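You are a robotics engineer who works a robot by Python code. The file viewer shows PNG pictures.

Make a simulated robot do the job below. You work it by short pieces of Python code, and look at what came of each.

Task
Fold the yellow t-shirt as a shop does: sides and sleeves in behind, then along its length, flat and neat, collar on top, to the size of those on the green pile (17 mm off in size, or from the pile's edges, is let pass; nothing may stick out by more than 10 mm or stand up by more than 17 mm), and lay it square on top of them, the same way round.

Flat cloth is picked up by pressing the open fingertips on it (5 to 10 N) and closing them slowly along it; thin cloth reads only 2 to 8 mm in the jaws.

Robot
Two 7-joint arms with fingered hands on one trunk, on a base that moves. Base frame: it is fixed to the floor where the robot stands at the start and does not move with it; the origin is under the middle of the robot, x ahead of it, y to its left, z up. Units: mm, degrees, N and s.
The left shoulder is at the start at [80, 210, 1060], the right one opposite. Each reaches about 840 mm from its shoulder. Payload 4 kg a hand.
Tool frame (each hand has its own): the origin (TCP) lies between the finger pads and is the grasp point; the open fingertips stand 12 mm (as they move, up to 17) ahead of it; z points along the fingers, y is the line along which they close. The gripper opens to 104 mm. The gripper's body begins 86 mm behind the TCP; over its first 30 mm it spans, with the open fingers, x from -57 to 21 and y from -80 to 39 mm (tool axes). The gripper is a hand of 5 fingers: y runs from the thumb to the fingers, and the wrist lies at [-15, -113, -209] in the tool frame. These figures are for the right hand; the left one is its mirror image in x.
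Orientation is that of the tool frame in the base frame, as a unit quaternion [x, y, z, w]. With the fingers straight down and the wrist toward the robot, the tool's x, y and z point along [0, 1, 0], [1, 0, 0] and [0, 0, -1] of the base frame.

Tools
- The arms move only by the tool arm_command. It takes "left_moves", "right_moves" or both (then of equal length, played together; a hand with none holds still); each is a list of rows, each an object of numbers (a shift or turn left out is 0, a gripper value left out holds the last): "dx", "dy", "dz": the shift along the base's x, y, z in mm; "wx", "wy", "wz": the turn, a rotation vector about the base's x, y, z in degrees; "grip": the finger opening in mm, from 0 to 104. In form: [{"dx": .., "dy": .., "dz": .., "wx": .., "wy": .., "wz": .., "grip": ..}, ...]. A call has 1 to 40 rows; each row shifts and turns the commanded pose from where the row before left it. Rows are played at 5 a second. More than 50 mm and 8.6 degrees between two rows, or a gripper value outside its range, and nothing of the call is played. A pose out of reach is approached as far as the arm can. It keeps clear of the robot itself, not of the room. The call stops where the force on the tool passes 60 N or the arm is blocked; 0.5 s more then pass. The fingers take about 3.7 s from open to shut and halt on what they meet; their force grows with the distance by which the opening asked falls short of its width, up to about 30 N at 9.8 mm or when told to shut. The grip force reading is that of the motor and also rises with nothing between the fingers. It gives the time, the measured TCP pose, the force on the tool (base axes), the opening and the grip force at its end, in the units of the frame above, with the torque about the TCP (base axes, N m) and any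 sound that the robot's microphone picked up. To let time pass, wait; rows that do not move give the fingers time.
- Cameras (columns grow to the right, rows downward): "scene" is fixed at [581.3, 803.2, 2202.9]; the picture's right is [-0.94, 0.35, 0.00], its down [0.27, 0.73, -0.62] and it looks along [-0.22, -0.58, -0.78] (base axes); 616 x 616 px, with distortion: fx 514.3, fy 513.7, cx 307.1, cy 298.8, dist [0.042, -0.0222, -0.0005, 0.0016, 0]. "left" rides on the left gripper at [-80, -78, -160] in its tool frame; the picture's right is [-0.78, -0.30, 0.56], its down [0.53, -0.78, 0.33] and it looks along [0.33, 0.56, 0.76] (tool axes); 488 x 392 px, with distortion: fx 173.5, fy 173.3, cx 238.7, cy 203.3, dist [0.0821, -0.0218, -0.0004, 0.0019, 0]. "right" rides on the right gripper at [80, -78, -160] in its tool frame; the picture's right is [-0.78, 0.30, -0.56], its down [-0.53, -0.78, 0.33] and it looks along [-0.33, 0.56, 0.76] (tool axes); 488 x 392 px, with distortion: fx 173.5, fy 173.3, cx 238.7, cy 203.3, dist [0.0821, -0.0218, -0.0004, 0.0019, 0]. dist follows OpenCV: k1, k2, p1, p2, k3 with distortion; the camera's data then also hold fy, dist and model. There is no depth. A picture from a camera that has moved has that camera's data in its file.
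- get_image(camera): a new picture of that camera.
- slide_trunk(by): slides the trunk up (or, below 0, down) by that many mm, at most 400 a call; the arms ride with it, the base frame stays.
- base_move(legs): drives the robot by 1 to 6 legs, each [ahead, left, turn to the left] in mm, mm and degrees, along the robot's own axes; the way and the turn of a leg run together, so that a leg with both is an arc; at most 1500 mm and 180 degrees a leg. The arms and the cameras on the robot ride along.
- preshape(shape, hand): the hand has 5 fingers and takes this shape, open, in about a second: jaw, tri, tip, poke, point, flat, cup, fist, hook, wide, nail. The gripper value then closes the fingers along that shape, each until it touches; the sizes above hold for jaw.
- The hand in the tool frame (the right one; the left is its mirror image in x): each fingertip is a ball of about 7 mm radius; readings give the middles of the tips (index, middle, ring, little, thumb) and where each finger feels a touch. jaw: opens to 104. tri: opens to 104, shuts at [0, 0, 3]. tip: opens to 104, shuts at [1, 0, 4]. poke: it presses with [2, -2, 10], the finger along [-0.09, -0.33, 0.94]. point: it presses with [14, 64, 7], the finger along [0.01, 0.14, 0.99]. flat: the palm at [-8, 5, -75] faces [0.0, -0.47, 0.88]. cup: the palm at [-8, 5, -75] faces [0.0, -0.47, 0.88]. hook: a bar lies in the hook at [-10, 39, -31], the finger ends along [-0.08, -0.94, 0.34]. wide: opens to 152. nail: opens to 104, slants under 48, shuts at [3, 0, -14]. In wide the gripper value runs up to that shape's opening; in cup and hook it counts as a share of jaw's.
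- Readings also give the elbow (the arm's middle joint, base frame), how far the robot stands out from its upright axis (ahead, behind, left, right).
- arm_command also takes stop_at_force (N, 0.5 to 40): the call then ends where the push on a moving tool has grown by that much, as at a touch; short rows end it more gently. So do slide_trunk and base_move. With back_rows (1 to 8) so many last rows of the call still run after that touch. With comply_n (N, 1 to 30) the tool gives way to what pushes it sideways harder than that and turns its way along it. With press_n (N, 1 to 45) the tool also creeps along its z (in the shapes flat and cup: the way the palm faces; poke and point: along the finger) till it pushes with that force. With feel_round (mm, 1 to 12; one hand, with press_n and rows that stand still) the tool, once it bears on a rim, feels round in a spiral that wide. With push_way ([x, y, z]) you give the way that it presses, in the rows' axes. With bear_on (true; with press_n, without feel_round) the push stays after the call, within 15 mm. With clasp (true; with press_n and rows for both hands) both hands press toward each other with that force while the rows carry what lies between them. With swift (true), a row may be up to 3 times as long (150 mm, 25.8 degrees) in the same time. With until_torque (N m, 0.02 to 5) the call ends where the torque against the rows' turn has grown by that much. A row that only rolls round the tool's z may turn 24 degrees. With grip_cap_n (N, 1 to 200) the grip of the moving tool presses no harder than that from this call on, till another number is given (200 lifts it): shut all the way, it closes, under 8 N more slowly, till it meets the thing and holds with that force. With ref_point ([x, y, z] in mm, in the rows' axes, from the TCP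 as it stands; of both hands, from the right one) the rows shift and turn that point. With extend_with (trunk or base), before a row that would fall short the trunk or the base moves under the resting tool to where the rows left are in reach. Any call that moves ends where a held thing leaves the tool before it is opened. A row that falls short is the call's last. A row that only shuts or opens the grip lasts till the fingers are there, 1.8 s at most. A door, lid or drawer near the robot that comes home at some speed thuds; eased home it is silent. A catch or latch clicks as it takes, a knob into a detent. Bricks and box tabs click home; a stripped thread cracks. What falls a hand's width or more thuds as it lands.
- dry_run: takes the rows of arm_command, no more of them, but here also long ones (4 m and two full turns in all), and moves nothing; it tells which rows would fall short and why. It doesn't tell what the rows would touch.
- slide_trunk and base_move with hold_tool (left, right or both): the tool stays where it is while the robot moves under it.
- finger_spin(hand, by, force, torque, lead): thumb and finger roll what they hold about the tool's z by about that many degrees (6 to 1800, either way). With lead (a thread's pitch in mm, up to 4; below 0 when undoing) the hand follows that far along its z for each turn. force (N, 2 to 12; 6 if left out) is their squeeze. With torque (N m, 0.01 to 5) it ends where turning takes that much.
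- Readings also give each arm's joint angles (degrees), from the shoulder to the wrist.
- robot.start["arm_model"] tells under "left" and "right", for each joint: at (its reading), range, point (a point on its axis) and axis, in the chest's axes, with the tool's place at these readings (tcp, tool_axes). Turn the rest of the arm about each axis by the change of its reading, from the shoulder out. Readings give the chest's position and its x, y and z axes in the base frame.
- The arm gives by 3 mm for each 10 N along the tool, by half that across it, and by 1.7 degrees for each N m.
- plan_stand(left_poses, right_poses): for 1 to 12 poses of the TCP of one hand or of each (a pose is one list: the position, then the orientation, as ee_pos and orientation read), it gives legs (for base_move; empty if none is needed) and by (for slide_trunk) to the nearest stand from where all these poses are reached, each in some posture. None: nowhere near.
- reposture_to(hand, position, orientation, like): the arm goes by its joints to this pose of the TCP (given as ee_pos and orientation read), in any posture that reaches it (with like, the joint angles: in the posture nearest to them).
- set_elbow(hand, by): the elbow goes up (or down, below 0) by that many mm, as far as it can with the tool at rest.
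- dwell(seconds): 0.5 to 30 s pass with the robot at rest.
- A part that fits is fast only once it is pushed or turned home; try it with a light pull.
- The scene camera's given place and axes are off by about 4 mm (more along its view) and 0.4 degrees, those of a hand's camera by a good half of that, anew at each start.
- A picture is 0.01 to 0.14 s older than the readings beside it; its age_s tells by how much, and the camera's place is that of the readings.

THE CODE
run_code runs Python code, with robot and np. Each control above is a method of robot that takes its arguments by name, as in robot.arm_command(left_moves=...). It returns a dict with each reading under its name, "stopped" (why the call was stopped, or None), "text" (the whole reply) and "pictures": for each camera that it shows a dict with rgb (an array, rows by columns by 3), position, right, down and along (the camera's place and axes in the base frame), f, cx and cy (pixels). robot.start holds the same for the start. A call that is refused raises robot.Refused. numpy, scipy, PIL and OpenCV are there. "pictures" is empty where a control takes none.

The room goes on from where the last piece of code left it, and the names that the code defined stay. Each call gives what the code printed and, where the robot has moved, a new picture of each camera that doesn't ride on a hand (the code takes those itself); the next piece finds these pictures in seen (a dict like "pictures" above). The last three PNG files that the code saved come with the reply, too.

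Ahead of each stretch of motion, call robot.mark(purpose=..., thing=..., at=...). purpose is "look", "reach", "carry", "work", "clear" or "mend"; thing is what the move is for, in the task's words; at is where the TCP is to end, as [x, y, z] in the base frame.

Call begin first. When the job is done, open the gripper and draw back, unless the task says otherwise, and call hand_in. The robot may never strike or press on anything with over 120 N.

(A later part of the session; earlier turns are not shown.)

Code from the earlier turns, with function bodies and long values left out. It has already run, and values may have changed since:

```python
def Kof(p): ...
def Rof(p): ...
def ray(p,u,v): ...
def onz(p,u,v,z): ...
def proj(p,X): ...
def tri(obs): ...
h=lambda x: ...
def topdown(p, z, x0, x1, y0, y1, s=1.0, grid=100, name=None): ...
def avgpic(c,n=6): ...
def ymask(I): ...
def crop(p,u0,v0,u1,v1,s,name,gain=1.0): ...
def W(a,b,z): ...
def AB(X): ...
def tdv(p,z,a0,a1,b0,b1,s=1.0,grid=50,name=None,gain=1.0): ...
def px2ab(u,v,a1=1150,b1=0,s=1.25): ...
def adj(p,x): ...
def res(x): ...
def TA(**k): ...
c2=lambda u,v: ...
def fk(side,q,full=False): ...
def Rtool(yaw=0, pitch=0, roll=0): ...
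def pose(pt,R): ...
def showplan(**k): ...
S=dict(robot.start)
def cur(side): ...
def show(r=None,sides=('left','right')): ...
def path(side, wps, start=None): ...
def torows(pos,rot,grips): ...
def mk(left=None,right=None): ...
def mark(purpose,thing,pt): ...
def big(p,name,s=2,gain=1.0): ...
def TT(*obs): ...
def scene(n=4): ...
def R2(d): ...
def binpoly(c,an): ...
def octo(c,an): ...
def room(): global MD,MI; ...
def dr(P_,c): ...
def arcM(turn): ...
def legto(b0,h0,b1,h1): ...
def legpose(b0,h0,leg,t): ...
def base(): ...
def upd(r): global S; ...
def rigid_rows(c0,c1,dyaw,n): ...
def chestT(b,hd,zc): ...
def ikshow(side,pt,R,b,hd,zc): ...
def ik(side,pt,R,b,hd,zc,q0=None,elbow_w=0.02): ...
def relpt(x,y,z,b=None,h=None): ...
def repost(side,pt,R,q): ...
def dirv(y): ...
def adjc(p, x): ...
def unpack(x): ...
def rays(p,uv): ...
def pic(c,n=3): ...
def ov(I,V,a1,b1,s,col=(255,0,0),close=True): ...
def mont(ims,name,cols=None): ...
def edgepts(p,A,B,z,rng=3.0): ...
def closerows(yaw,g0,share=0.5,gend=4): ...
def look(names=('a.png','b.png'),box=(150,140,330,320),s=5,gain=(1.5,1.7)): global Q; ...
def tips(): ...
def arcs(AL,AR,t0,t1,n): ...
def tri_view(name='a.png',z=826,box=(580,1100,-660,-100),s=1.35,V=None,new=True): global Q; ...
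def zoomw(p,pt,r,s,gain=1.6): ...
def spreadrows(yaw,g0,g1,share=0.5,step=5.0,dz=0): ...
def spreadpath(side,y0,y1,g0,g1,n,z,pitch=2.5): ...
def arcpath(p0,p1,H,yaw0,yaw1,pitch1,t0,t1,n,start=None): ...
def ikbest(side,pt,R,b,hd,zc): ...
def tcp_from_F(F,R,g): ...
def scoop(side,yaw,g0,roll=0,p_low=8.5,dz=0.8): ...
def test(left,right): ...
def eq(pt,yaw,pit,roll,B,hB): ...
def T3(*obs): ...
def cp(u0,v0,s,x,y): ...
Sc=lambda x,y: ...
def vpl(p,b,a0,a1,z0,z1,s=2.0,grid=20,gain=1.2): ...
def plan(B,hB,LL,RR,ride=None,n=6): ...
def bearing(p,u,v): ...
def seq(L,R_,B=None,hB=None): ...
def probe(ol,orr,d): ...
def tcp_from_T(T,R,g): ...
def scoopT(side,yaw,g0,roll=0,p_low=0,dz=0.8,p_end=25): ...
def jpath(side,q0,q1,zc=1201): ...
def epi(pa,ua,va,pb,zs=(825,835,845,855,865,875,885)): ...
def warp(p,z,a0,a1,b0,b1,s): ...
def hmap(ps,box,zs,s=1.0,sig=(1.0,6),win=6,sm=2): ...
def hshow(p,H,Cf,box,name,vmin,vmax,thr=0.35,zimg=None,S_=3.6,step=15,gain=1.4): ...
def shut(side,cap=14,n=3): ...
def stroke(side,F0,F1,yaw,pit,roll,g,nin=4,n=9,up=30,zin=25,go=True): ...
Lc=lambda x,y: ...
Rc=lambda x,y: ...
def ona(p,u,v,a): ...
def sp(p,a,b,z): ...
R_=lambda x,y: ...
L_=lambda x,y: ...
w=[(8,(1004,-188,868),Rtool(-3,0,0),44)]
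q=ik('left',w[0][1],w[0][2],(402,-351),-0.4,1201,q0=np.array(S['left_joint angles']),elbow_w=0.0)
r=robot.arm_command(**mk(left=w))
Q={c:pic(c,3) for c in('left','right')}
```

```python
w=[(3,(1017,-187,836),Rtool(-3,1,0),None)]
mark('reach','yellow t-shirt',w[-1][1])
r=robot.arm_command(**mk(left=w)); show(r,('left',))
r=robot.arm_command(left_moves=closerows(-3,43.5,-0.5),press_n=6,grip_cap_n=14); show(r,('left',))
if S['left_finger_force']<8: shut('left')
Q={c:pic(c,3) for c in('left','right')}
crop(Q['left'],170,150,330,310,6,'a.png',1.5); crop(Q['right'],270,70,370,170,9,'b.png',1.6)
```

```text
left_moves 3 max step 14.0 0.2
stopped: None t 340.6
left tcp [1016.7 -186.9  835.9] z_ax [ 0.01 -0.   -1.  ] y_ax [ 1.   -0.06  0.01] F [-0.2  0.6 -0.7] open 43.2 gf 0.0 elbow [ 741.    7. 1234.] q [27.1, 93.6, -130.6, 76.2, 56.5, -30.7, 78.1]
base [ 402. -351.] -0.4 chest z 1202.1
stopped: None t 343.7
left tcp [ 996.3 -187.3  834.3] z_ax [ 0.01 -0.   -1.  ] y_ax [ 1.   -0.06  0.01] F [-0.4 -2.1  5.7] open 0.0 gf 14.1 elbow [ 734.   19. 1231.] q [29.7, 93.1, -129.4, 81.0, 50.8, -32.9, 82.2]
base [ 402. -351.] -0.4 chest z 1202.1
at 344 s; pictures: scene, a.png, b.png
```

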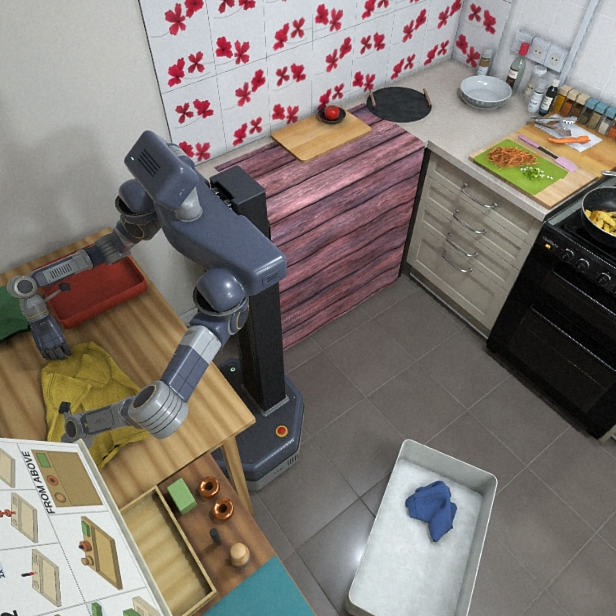

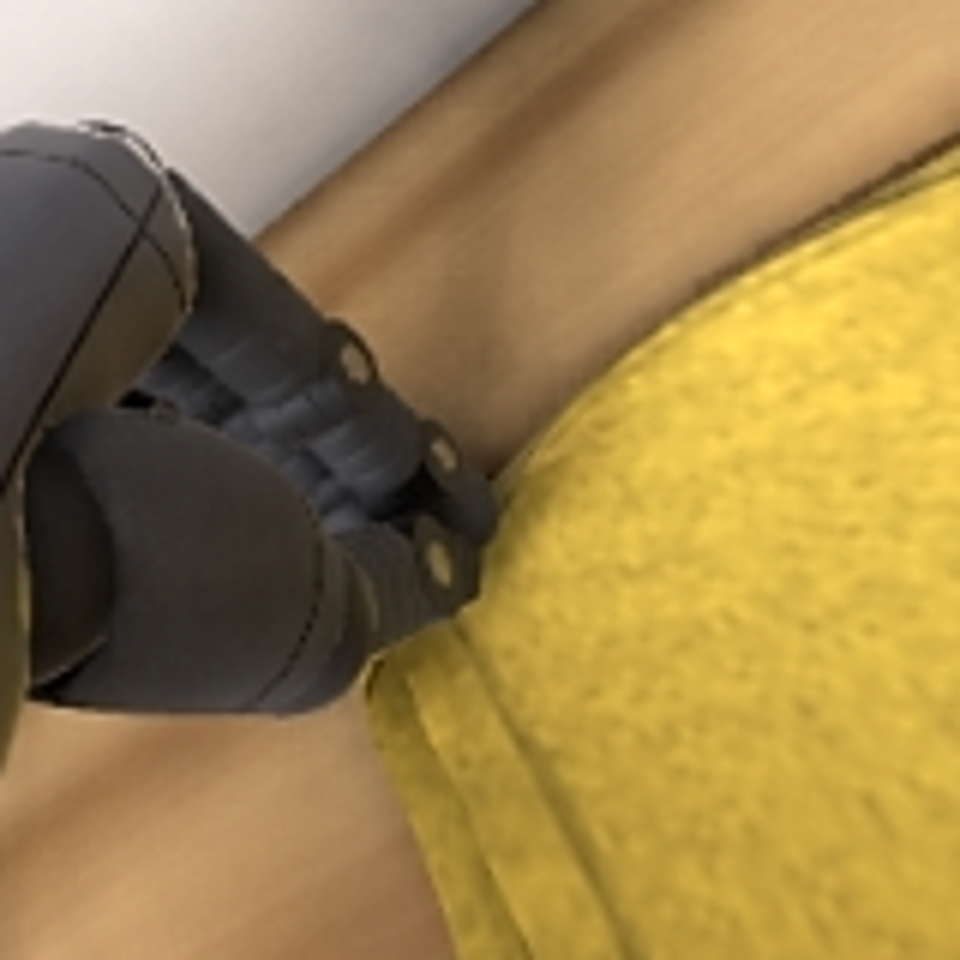

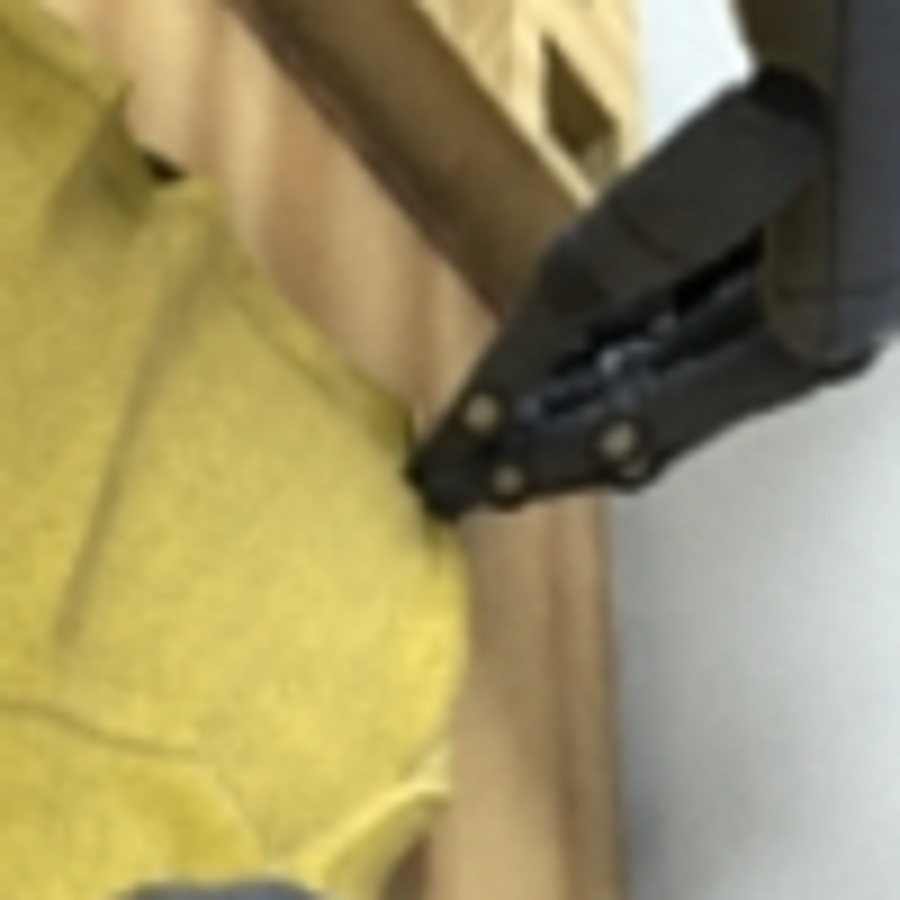

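```python
Ra=Rtool(86,-8,-4); Rb=Rtool(86,-18,-5)
w=[(2,tcp_from_F((843,-560,832),Ra,20),Ra,22),(2,tcp_from_F((843,-561,830.5),Rb,22),Rb,None),(4,tcp_from_F((841,-594,830.5),Rb,22),Rb,None),(2,tcp_from_F((838,-596,868),Rtool(88,-12,0),30),Rtool(88,-12,0),36),(5,(806,-515,885),Rtool(100,18,0),None)]
test(None,w)
mark('work','yellow t-shirt',w[-1][1])
r=robot.arm_command(**mk(right=w)); show(r)
tri_view('a.png',z=830,box=(660,1090,-640,-100),s=1.5)
big(Q['right'],'b.png',2,1.5)
```

```text
right_moves 15 max step 35.7 6.5
every row is in reach
right fingertips at the last pose, as now bent (base frame): [[914.0, -240.0, 884.0], [930.0, -233.0, 885.0], [947.0, -229.0, 885.0], [961.0, -224.0, 898.0], [925.0, -249.0, 884.0]]
right_moves 15 max step 35.7 6.5
stopped: None t 348.1
left tcp [ 996.5 -187.2  834.1] z_ax [ 0.01 -0.   -1.  ] y_ax [ 1.   -0.06  0.01] F [-0.9 -1.8  6.2] open 0.0 gf 14.0 elbow [ 734.   19. 1231.] q [29.7, 93.0, -129.3, 81.0, 50.4, -33.0, 82.4]
right tcp [ 807.1 -514.6  884.3] z_ax [-0.06  0.3  -0.95] y_ax [-0.16  0.94  0.31] F [ 0.1 -2.   1.2] open 36.0 gf 0.0 elbow [ 564. -732.  970.] q [57.7, 40.9, -63.5, 83.9, 92.8, -98.9, -81.3]
base [ 402. -351.] -0.4 chest z 1202.5
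at 348 s; pictures: scene, a.png, b.png
```

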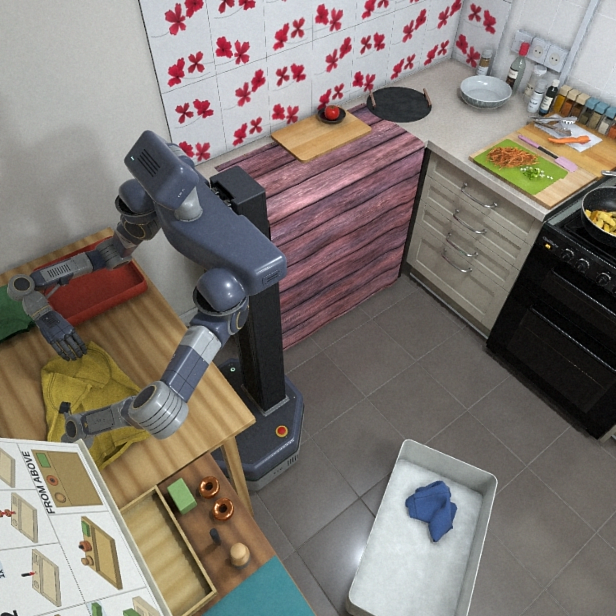

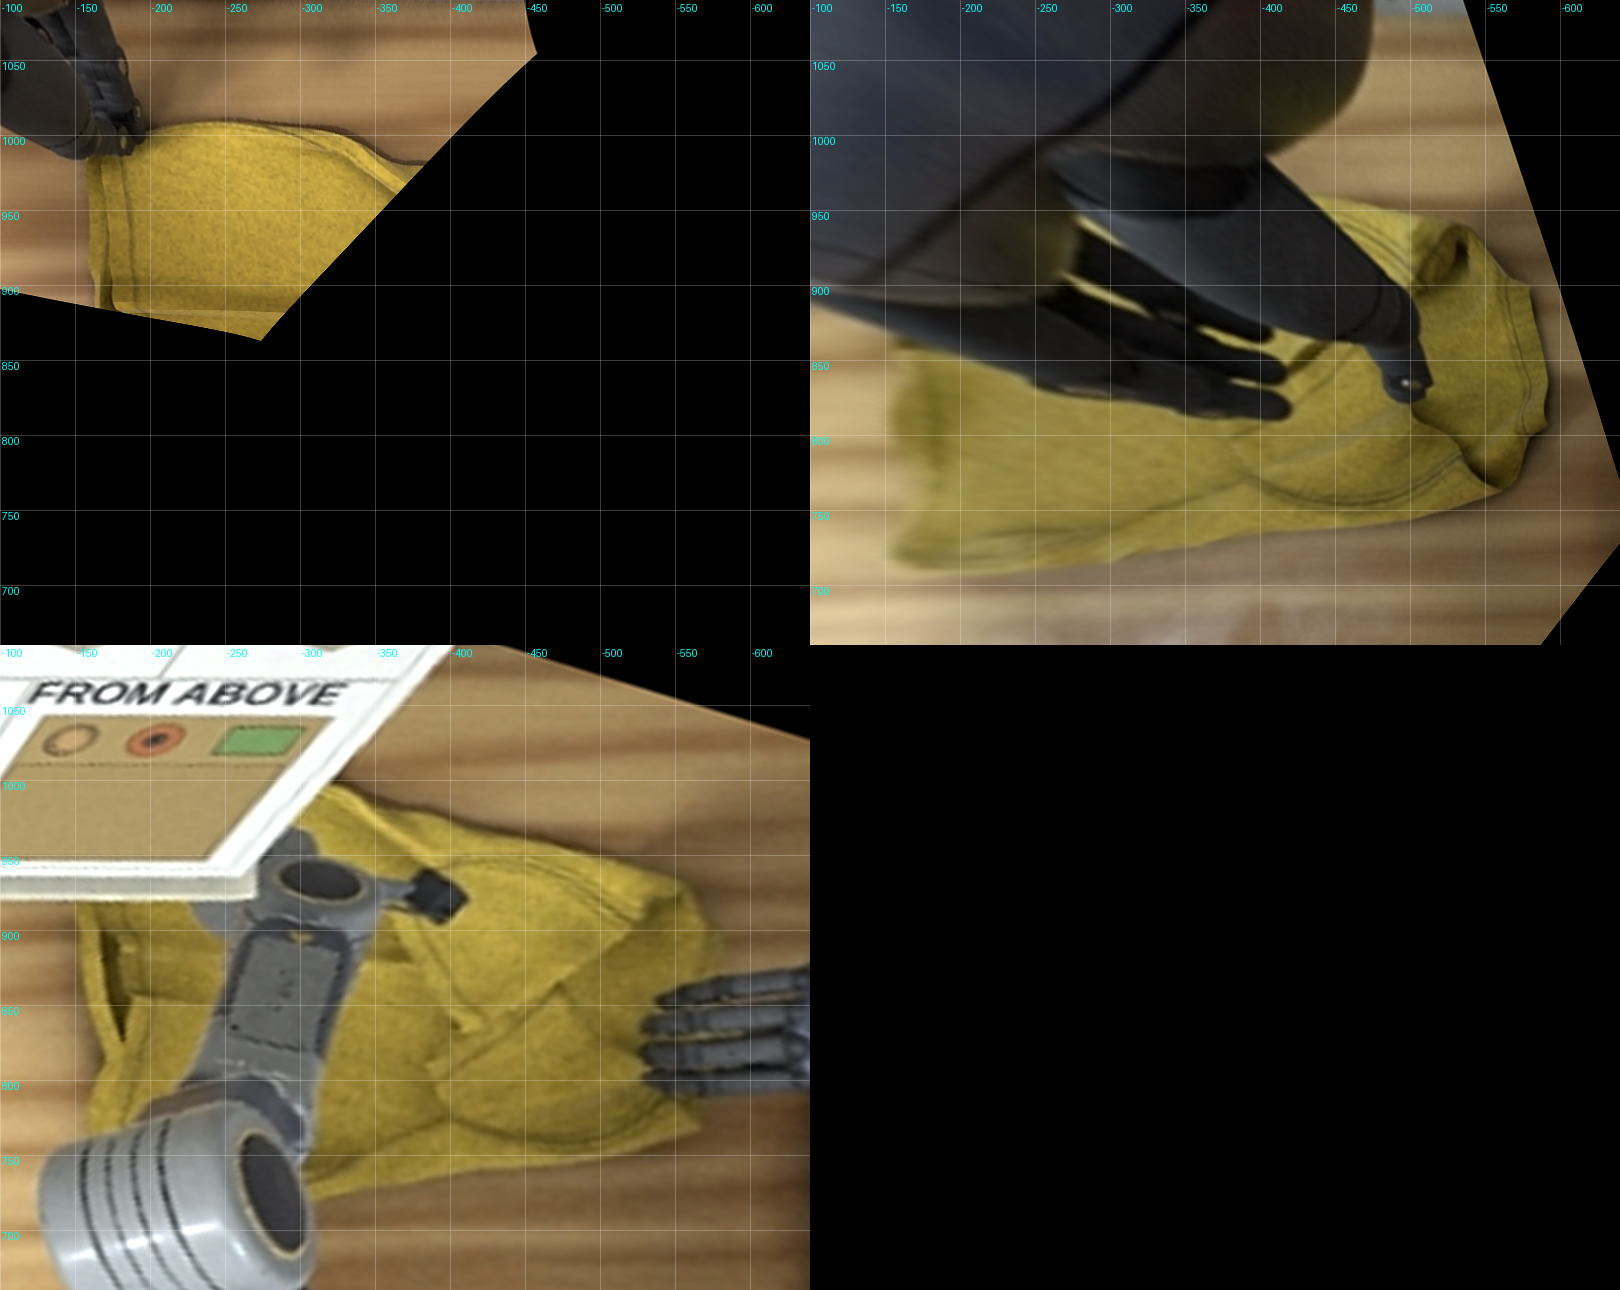

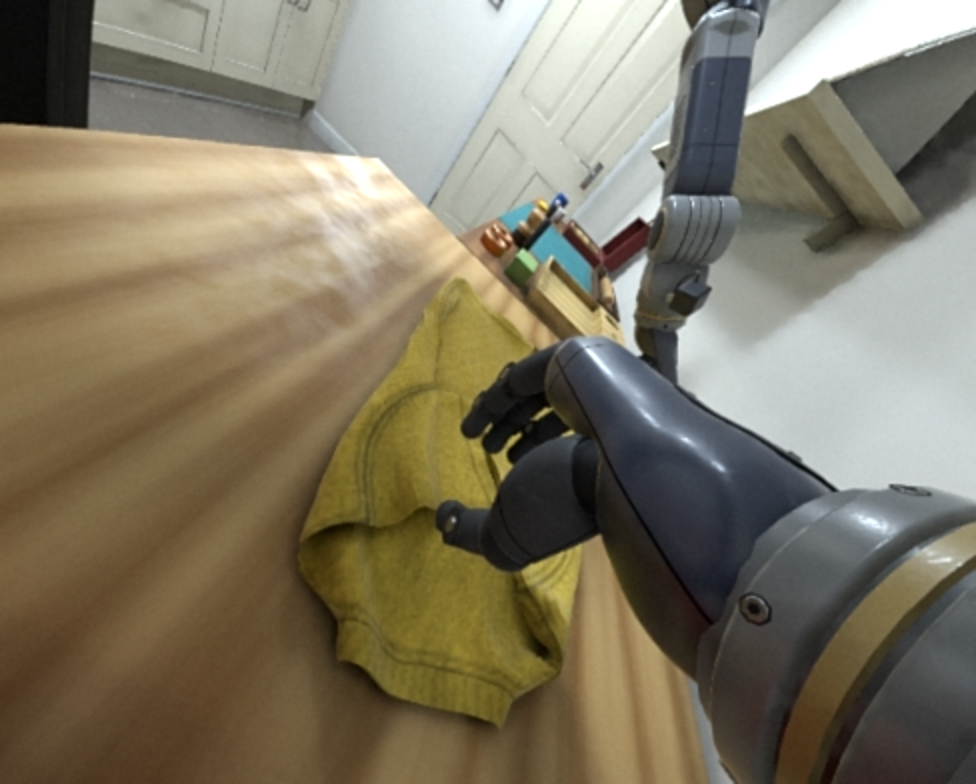

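```python
w=[(3,(806,-512,845),Rtool(100,18,0),None),(1,(804.5,-505,844),None,24),(1,(804,-502,842),Rtool(100,14,0),12)]
mark('mend','yellow t-shirt',w[-1][1])
r=robot.arm_command(**mk(right=w)); upd(r); shut('right')
Q={c:pic(c,3) for c in('right',)}
crop(Q['right'],140,150,330,330,5,'a.png',1.6)
```

```text
right_moves 5 max step 19.7 4.0
stopped: None t 351.4
right tcp [ 802.9 -502.2  841.8] z_ax [-0.04  0.24 -0.97] y_ax [-0.17  0.96  0.24] F [-0.2 -1.   0.5] open 3.6 gf 13.4 elbow [ 555. -717.  957.] q [57.7, 36.7, -66.9, 84.0, 85.0, -95.5, -83.7]
base [ 402. -351.] -0.4 chest z 1202.5
at 351 s; pictures: scene, a.png
```

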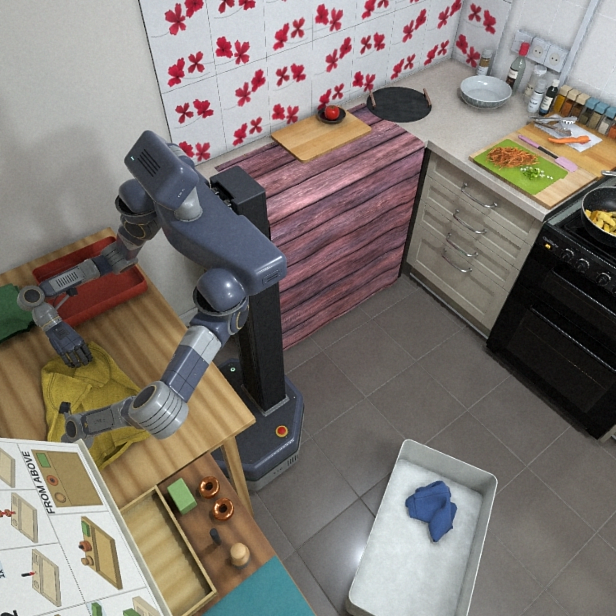

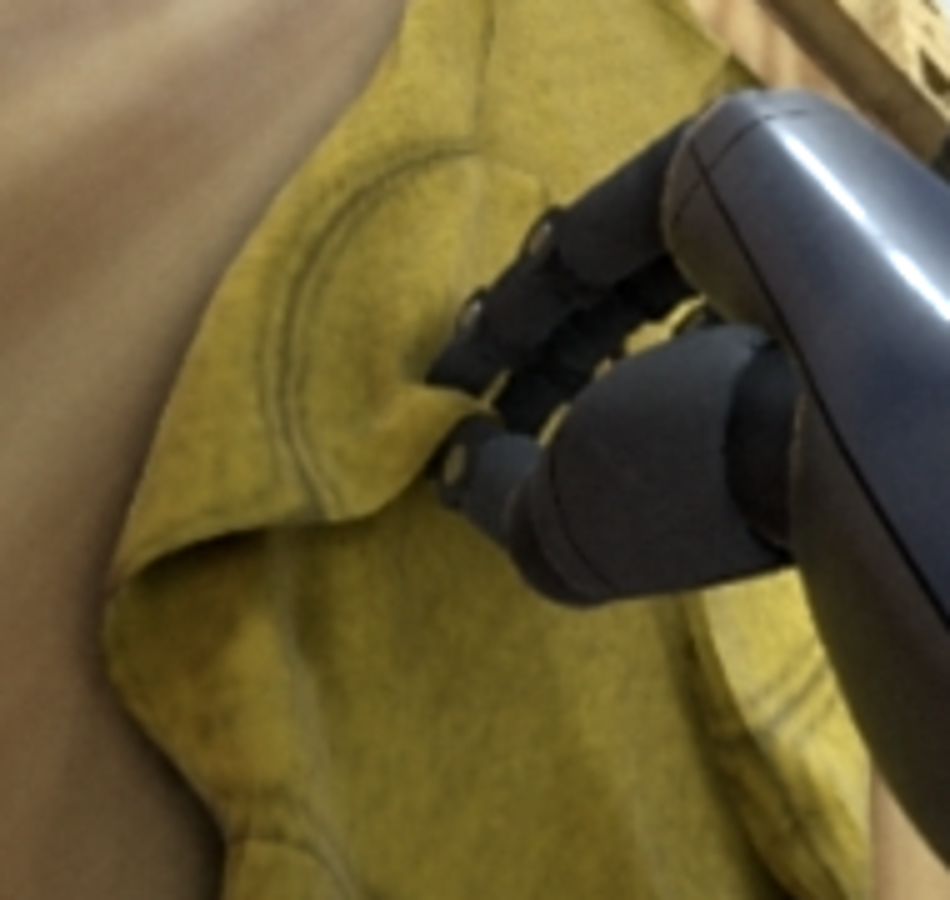

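```python
w=[(2,(778,-503,868),Rtool(98,12,-6),None),(3,(722,-508,895),Rtool(92,5,-18),None),(3,(668,-512,868),Rtool(86,0,-28),None)]
test(None,w)
mark('mend','yellow t-shirt',w[-1][1])
r=robot.arm_command(**mk(right=w)); show(r,('right',))
tri_view('a.png',z=830,box=(560,1090,-640,-100),s=1.3)
big(Q['right'],'b.png',2,1.5)
```

```text
right_moves 8 max step 23.3 5.2
every row is in reach
right fingertips at the last pose, as now bent (base frame): [[787.0, -279.0, 862.0], [801.0, -277.0, 871.0], [815.0, -278.0, 882.0], [821.0, -273.0, 899.0], [793.0, -292.0, 867.0]]
right_moves 8 max step 23.3 5.2
stopped: None t 354.9
right tcp [ 667.7 -511.3  869. ] z_ax [ 0.46 -0.03 -0.89] y_ax [0.07 1.   0.  ] F [-0.3 -0.5 -0.4] open 2.9 gf 14.0 elbow [ 413. -852. 1161.] q [100.0, 79.0, -141.2, 137.4, 45.1, -22.9, -45.6]
base [ 402. -351.] -0.4 chest z 1202.7
at 355 s; pictures: scene, a.png, b.png
```

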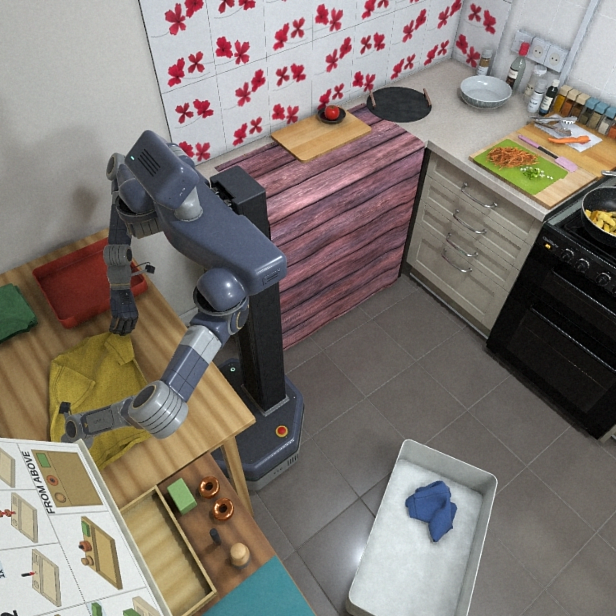

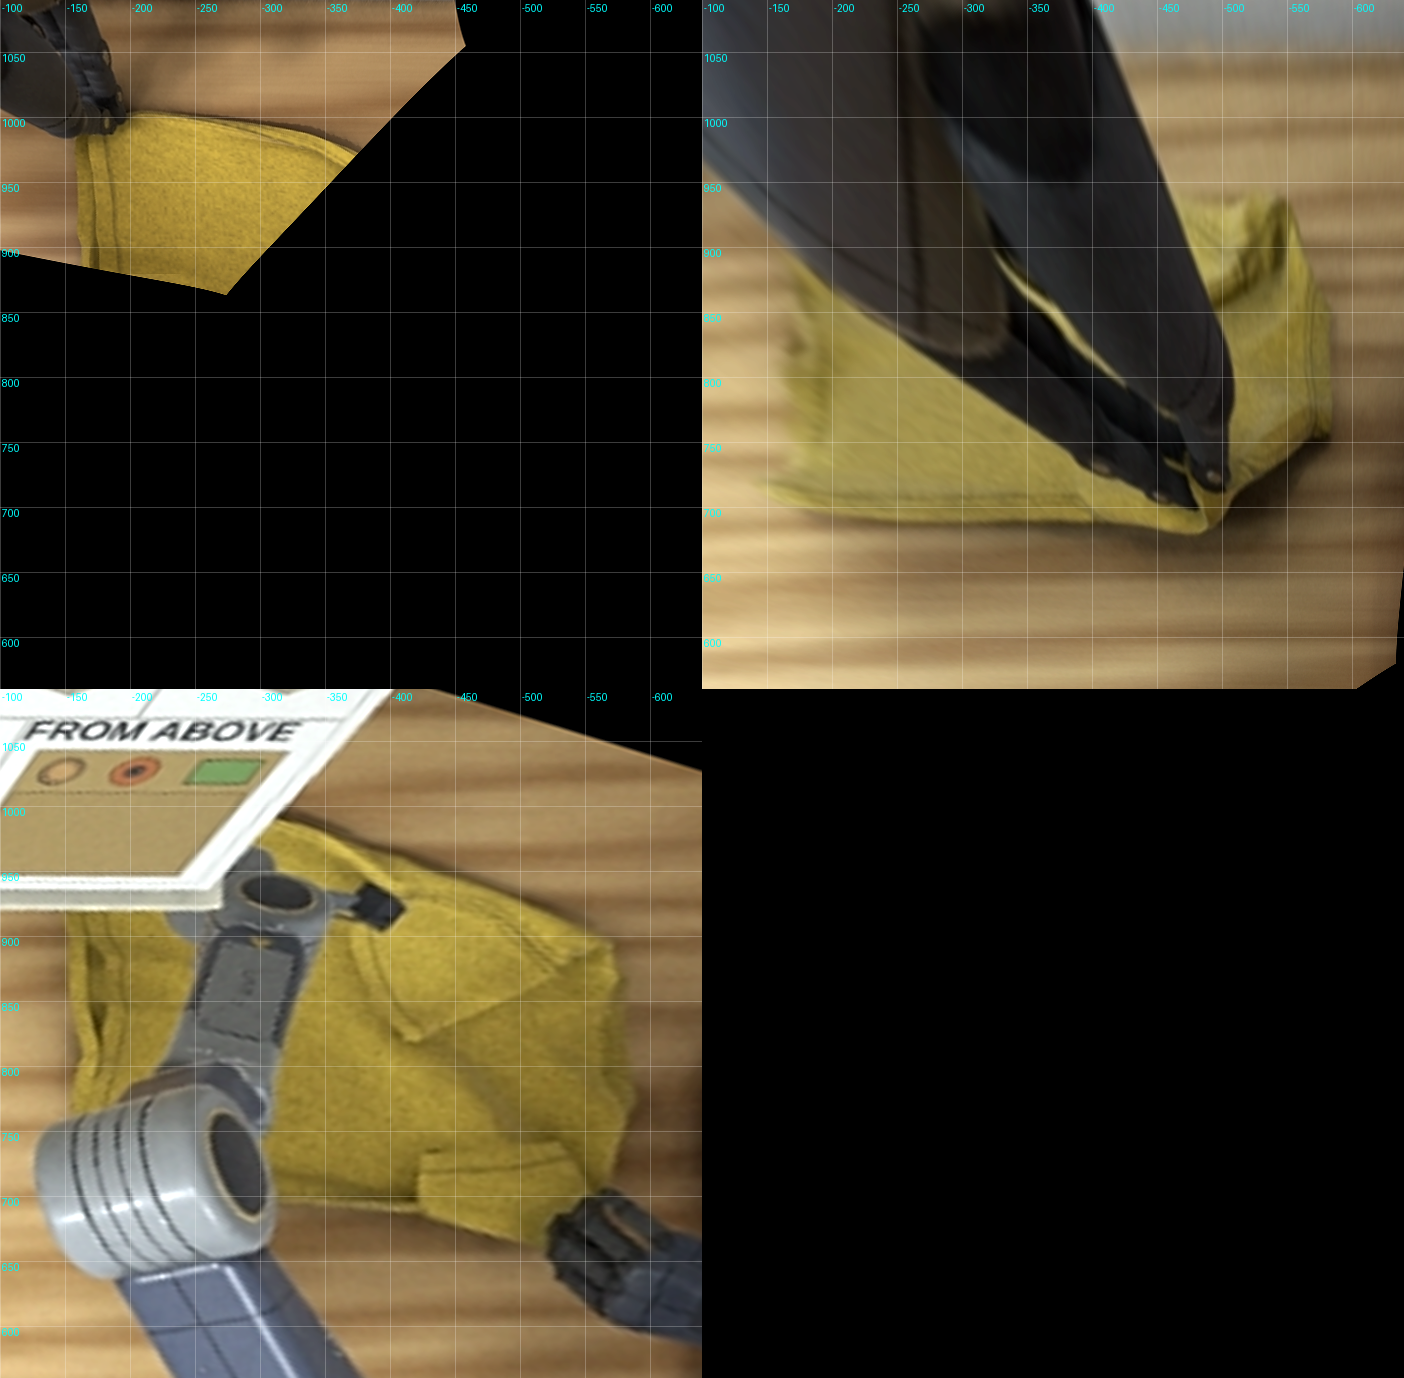

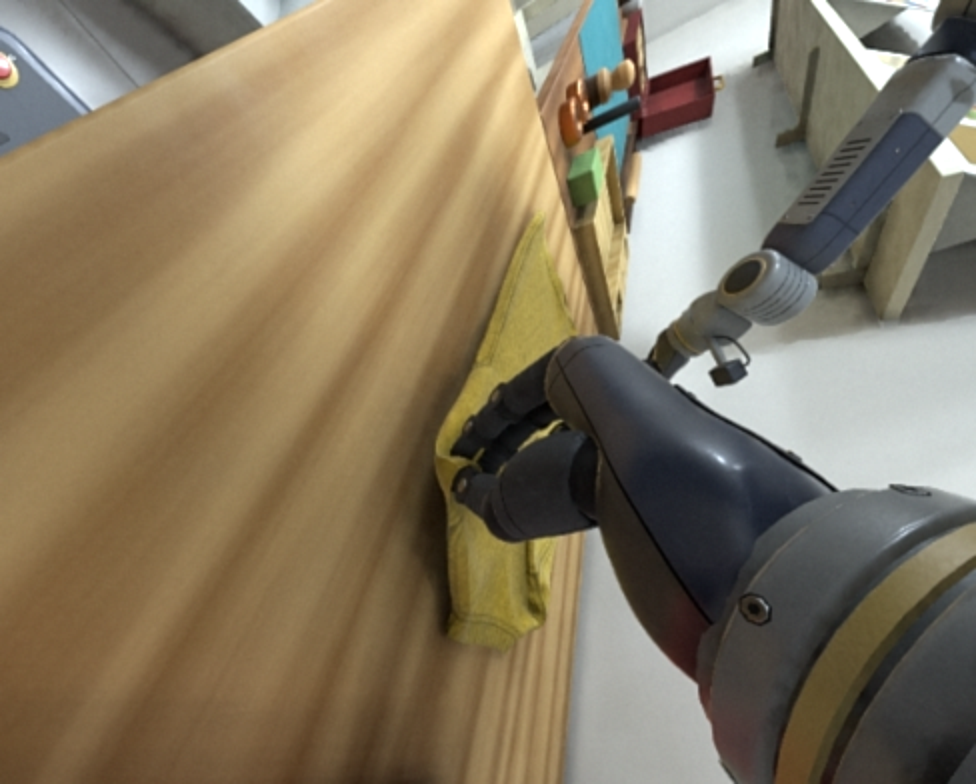

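```python
wR=[(3,(668,-510,843),Rtool(86,4,-14),None),(3,(668,-512,843),None,26),(3,(680,-530,885),Rtool(80,8,-10),36),(7,(826,-452,900),Rtool(35,15,0),None)]
wL=[(6,None,None,None),(2,(996,-187,848),None,None),(8,(1000,-190,858),Rtool(-6,1,0),46)]
test(wL,wR)
mark('mend','yellow t-shirt',wR[-1][1])
r=robot.arm_command(**mk(left=wL,right=wR)); show(r)
tri_view('a.png',z=830,box=(600,1090,-640,-100),s=1.4)
big(Q['right'],'b.png',2,1.5); crop(Q['left'],170,150,330,310,6,'c.png',1.5)
```

```text
left_moves 16 max step 7.6 0.3
right_moves 16 max step 37.9 6.6
every row is in reach

left_moves 16 max step 7.6 0.3
right_moves 16 max step 37.9 6.6
stopped: None t 360.0
left tcp [1000.  -189.4  854.9] z_ax [ 0.01 -0.01 -1.  ] y_ax [ 1.   -0.1   0.01] F [-0.7  0.5 -1.6] open 46.1 gf 0.1 elbow [ 727.   27. 1237.] q [31.6, 94.4, -125.9, 82.1, 54.7, -33.3, 75.0]
right tcp [ 826.7 -452.2  898.9] z_ax [ 0.21  0.15 -0.97] y_ax [0.79 0.55 0.26] F [-0.  -2.   0.3] open 33.8 gf 0.0 elbow [ 516. -787. 1009.] q [75.5, 48.6, -106.7, 122.1, 32.3, -49.6, 18.0]
base [ 402. -351.] -0.4 chest z 1202.8
at 360 s; pictures: scene, a.png, b.png, c.png
```

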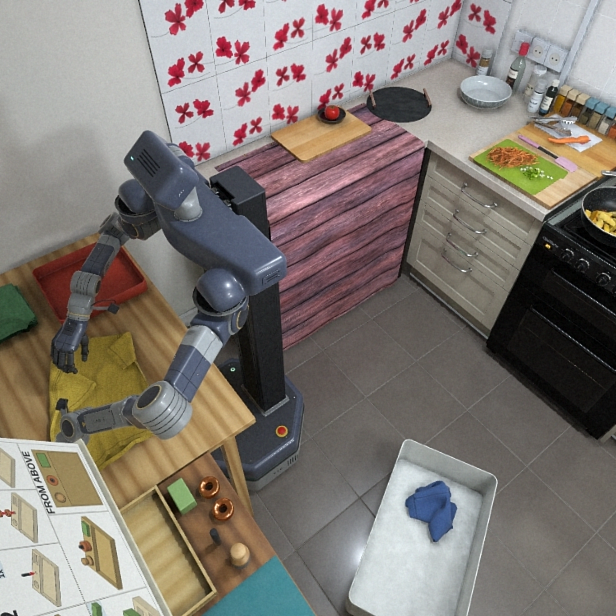

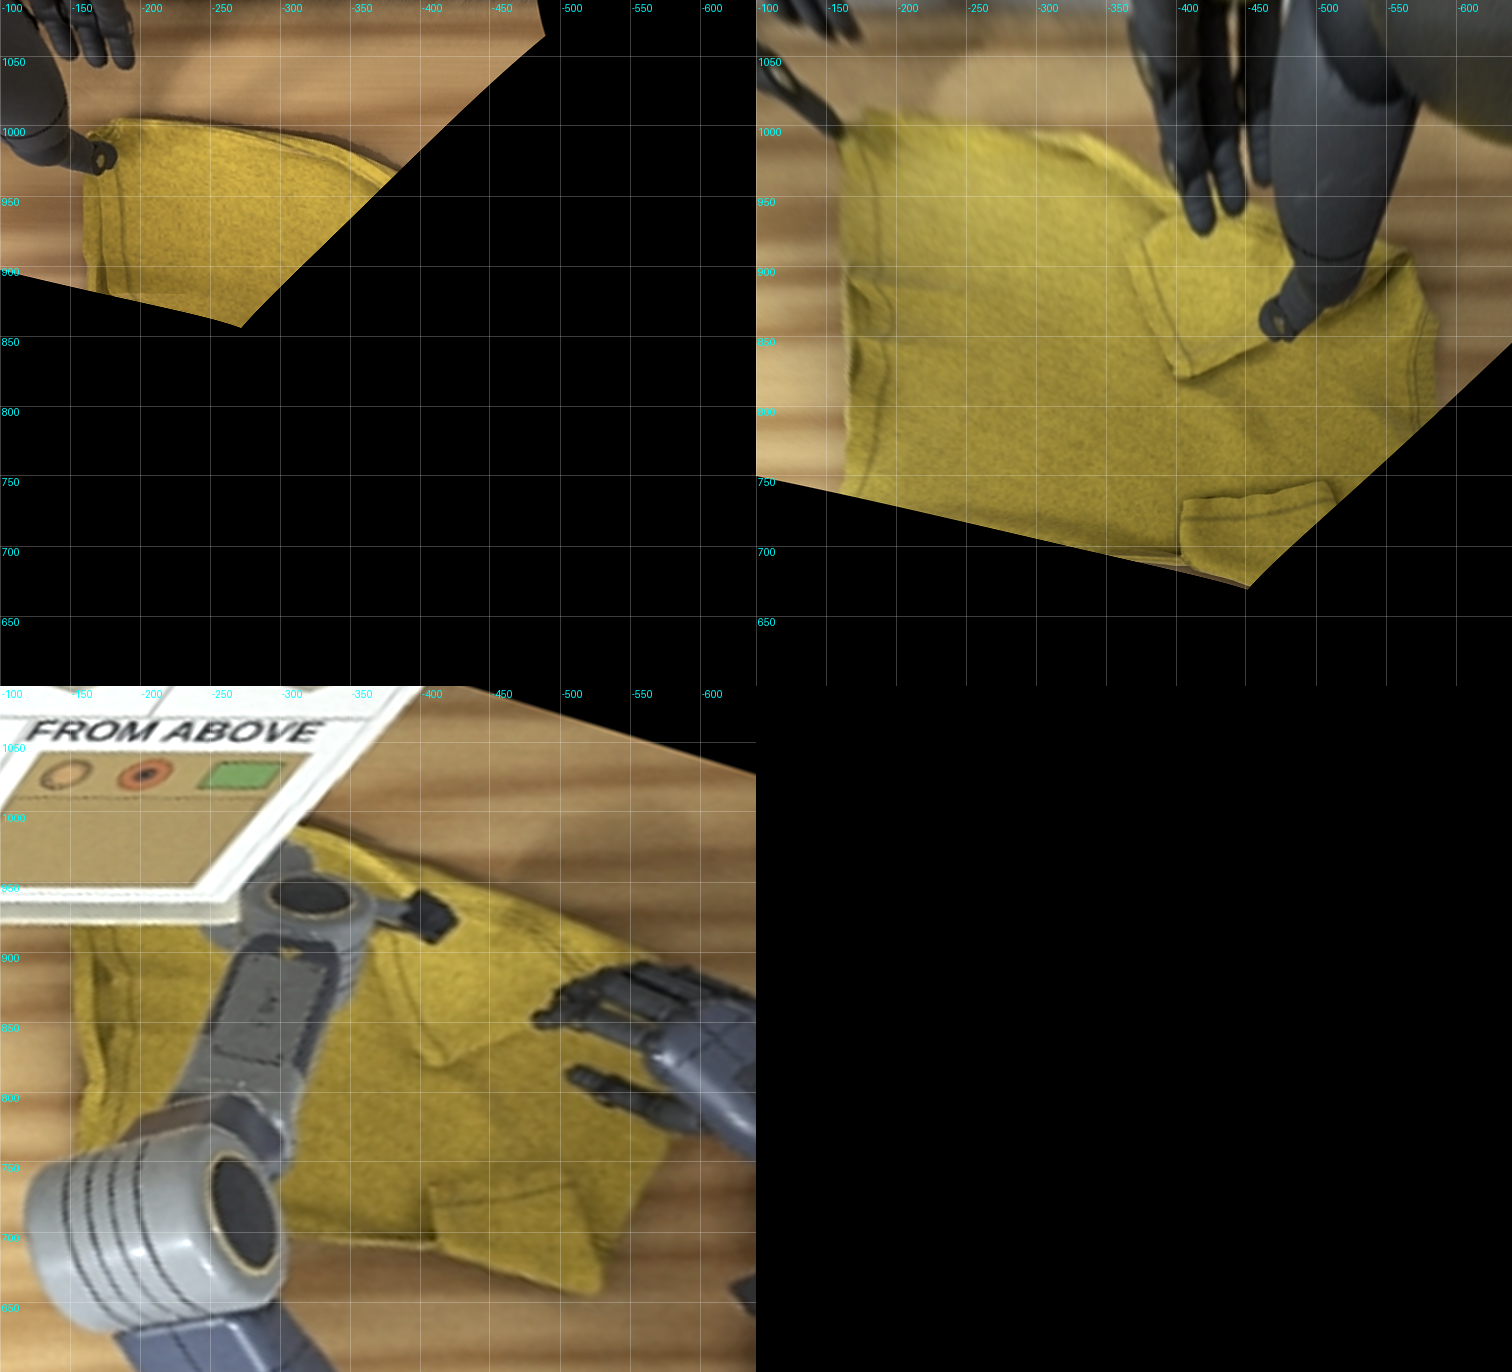

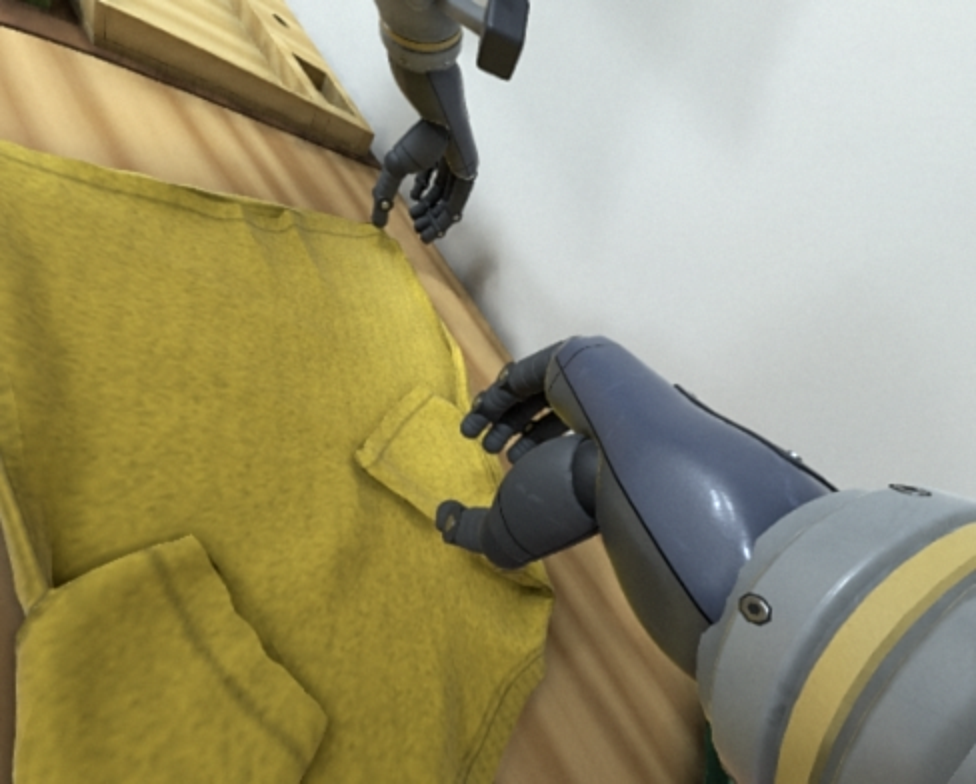

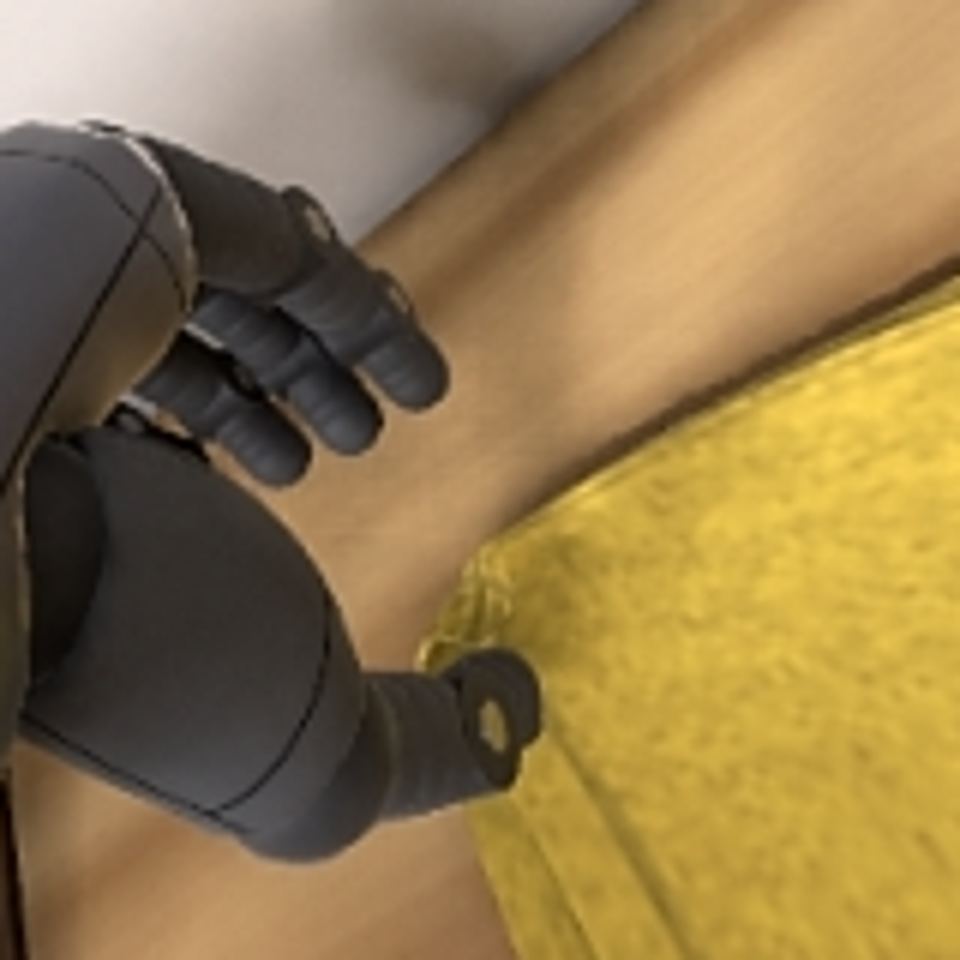

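```python
Q={c:pic(c,5) for c in('left','right','scene')}
box=(660,980,-600,-340)
H,Cf=hmap([Q['right'],Q['scene']],box,np.arange(818,866,1.5),s=1.0,sig=(1.5,8),win=8,sm=2)
hshow(Q['right'],H,Cf,box,'a.png',820,850,S_=3.0,gain=1.4)
crop(Q['right'],160,170,290,310,7,'b.png',1.6)
```

```text
at 360 s; pictures: a.png, b.png
```

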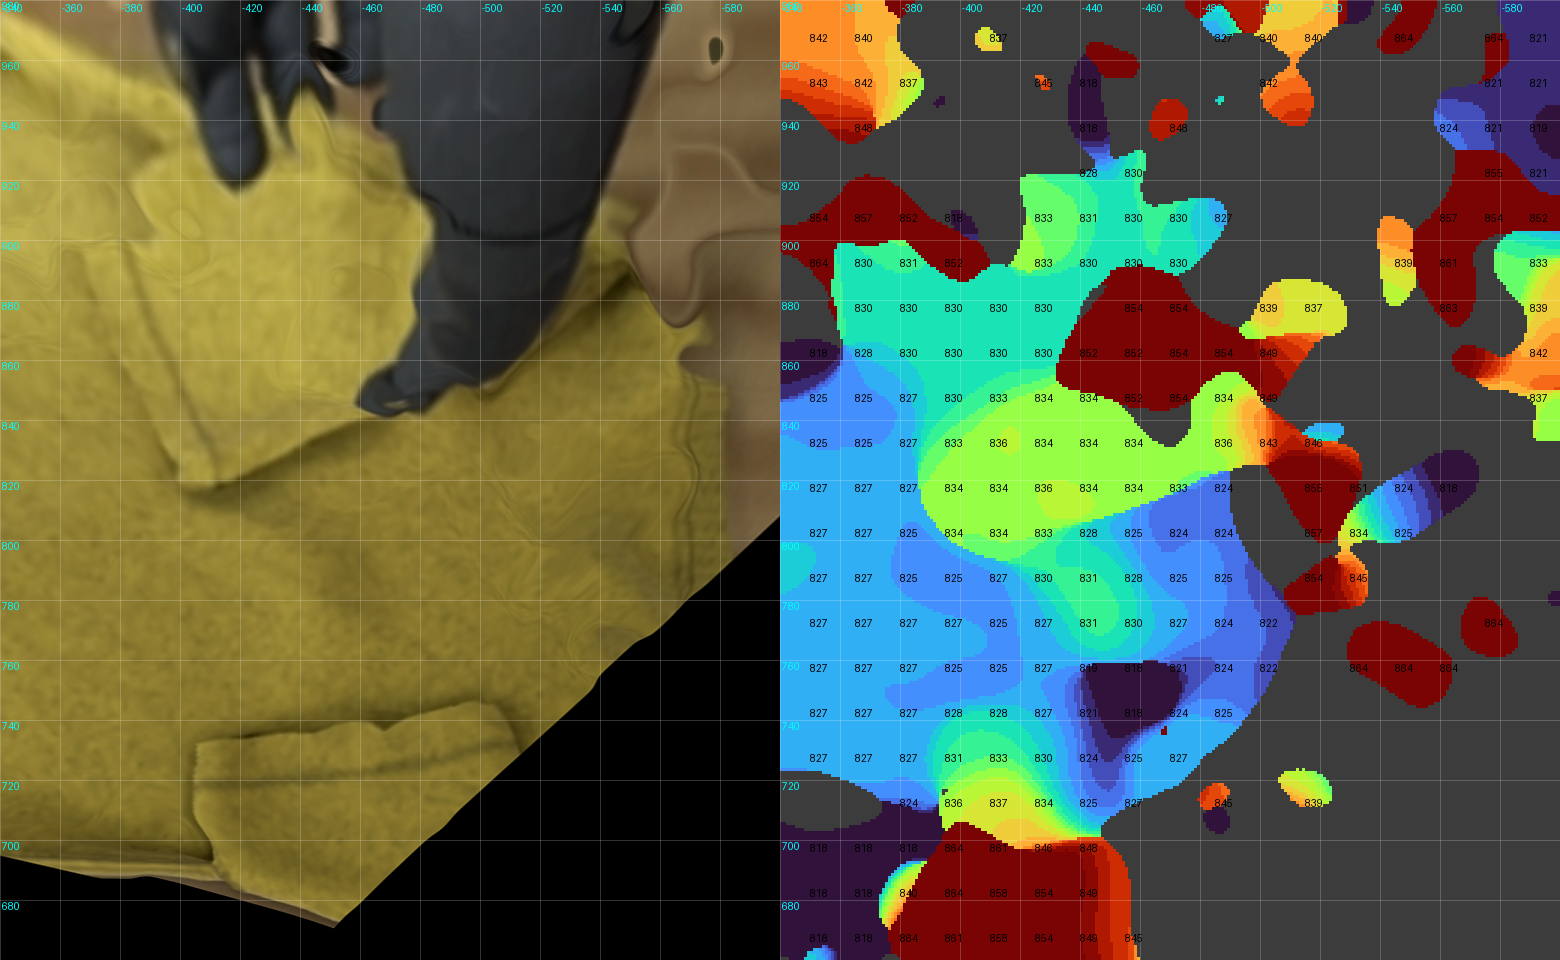

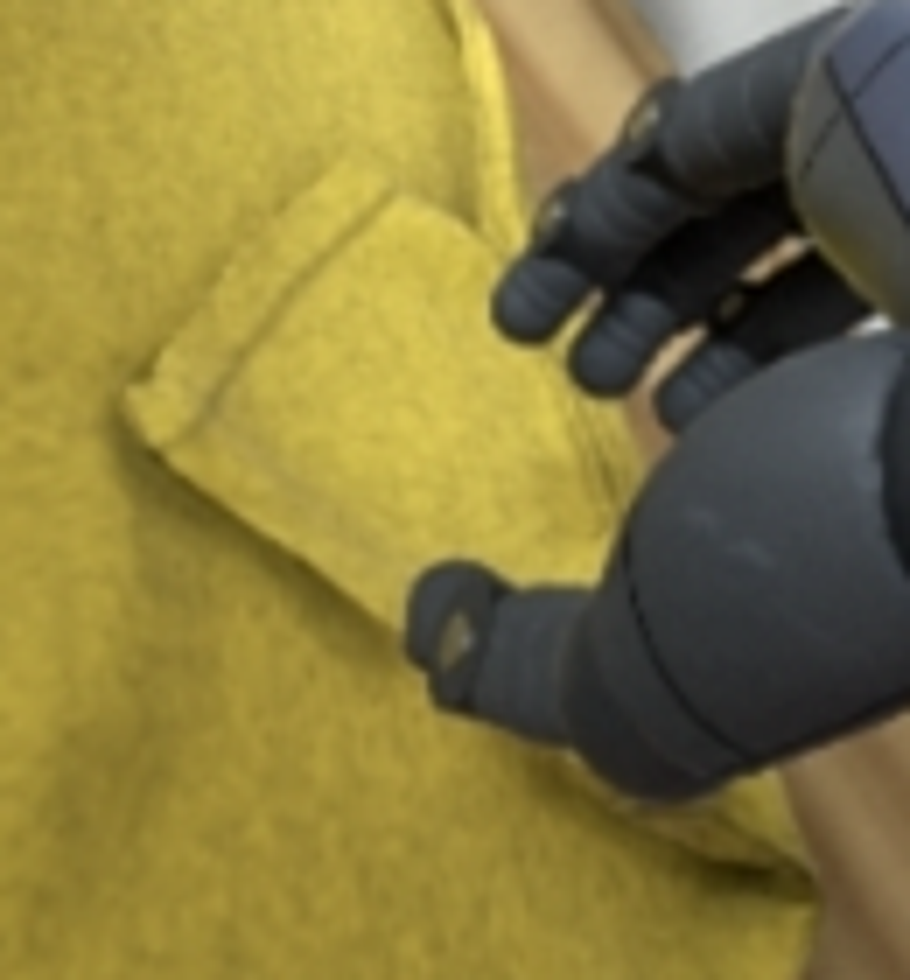

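```python
def both(L,R):
    n=max(len(L),len(R)); return dict(left_moves=[{}]*(n-len(L))+L,right_moves=[{}]*(n-len(R))+R)
wL=[(5,(998,-198,836),Rtool(-6,1,0),None)]
wR=[(3,(820,-431,858),Rtool(26,3,0),38),(2,(821,-430,838),Rtool(24,0,0),None)]
mark('reach','yellow t-shirt',wR[-1][1])
r=robot.arm_command(**mk(left=wL,right=wR)); show(r)
r=robot.arm_command(**both(closerows(-6,46,-0.5),closerows(24,38,0.5)),press_n=6,grip_cap_n=14); show(r)
for s in('left','right'):
    if S[s+'_finger_force']<8: shut(s)
Q={c:pic(c,3) for c in('left','right')}
crop(Q['left'],170,150,330,310,6,'a.png',1.5); crop(Q['right'],150,150,310,310,6,'b.png',1.6)
```

```text
left_moves 5 max step 5.2 0.1
right_moves 5 max step 18.5 4.9
stopped: None t 361.6
left tcp [ 998.1 -197.2  835.2] z_ax [ 0.02  0.   -1.  ] y_ax [ 0.99 -0.11  0.02] F [-0.7  1.5 -0.9] open 46.1 gf 0.0 elbow [ 732.   24. 1219.] q [30.5, 90.8, -125.9, 80.8, 50.0, -34.1, 77.3]
right tcp [ 821.1 -429.7  838.3] z_ax [ 0. -0. -1.] y_ax [ 0.91  0.41 -0.  ] F [ 0.2 -1.1  0. ] open 36.4 gf 0.1 elbow [ 562. -732.  969.] q [57.9, 38.2, -100.1, 113.5, 19.5, -70.2, 31.4]
base [ 402. -351.] -0.4 chest z 1202.8
stopped: None t 364.9
left tcp [ 977.3 -196.2  833.6] z_ax [ 0.02  0.   -1.  ] y_ax [ 0.99 -0.11  0.02] F [ 0.9 -0.7  4.7] open 0.0 gf 14.0 elbow [ 724.   36. 1213.] q [33.2, 89.8, -125.0, 85.4, 45.0, -36.5, 80.3]
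right tcp [ 836.  -423.   833.4] z_ax [ 0.01  0.   -1.  ] y_ax [0.91 0.41 0.01] F [-2.6 -2.5  7.2] open 13.0 gf 14.0 elbow [ 573. -724.  968.] q [53.7, 38.2, -96.8, 109.6, 19.9, -68.7, 31.0]
base [ 402. -351.] -0.4 chest z 1202.8
at 365 s; pictures: scene, a.png, b.png
```

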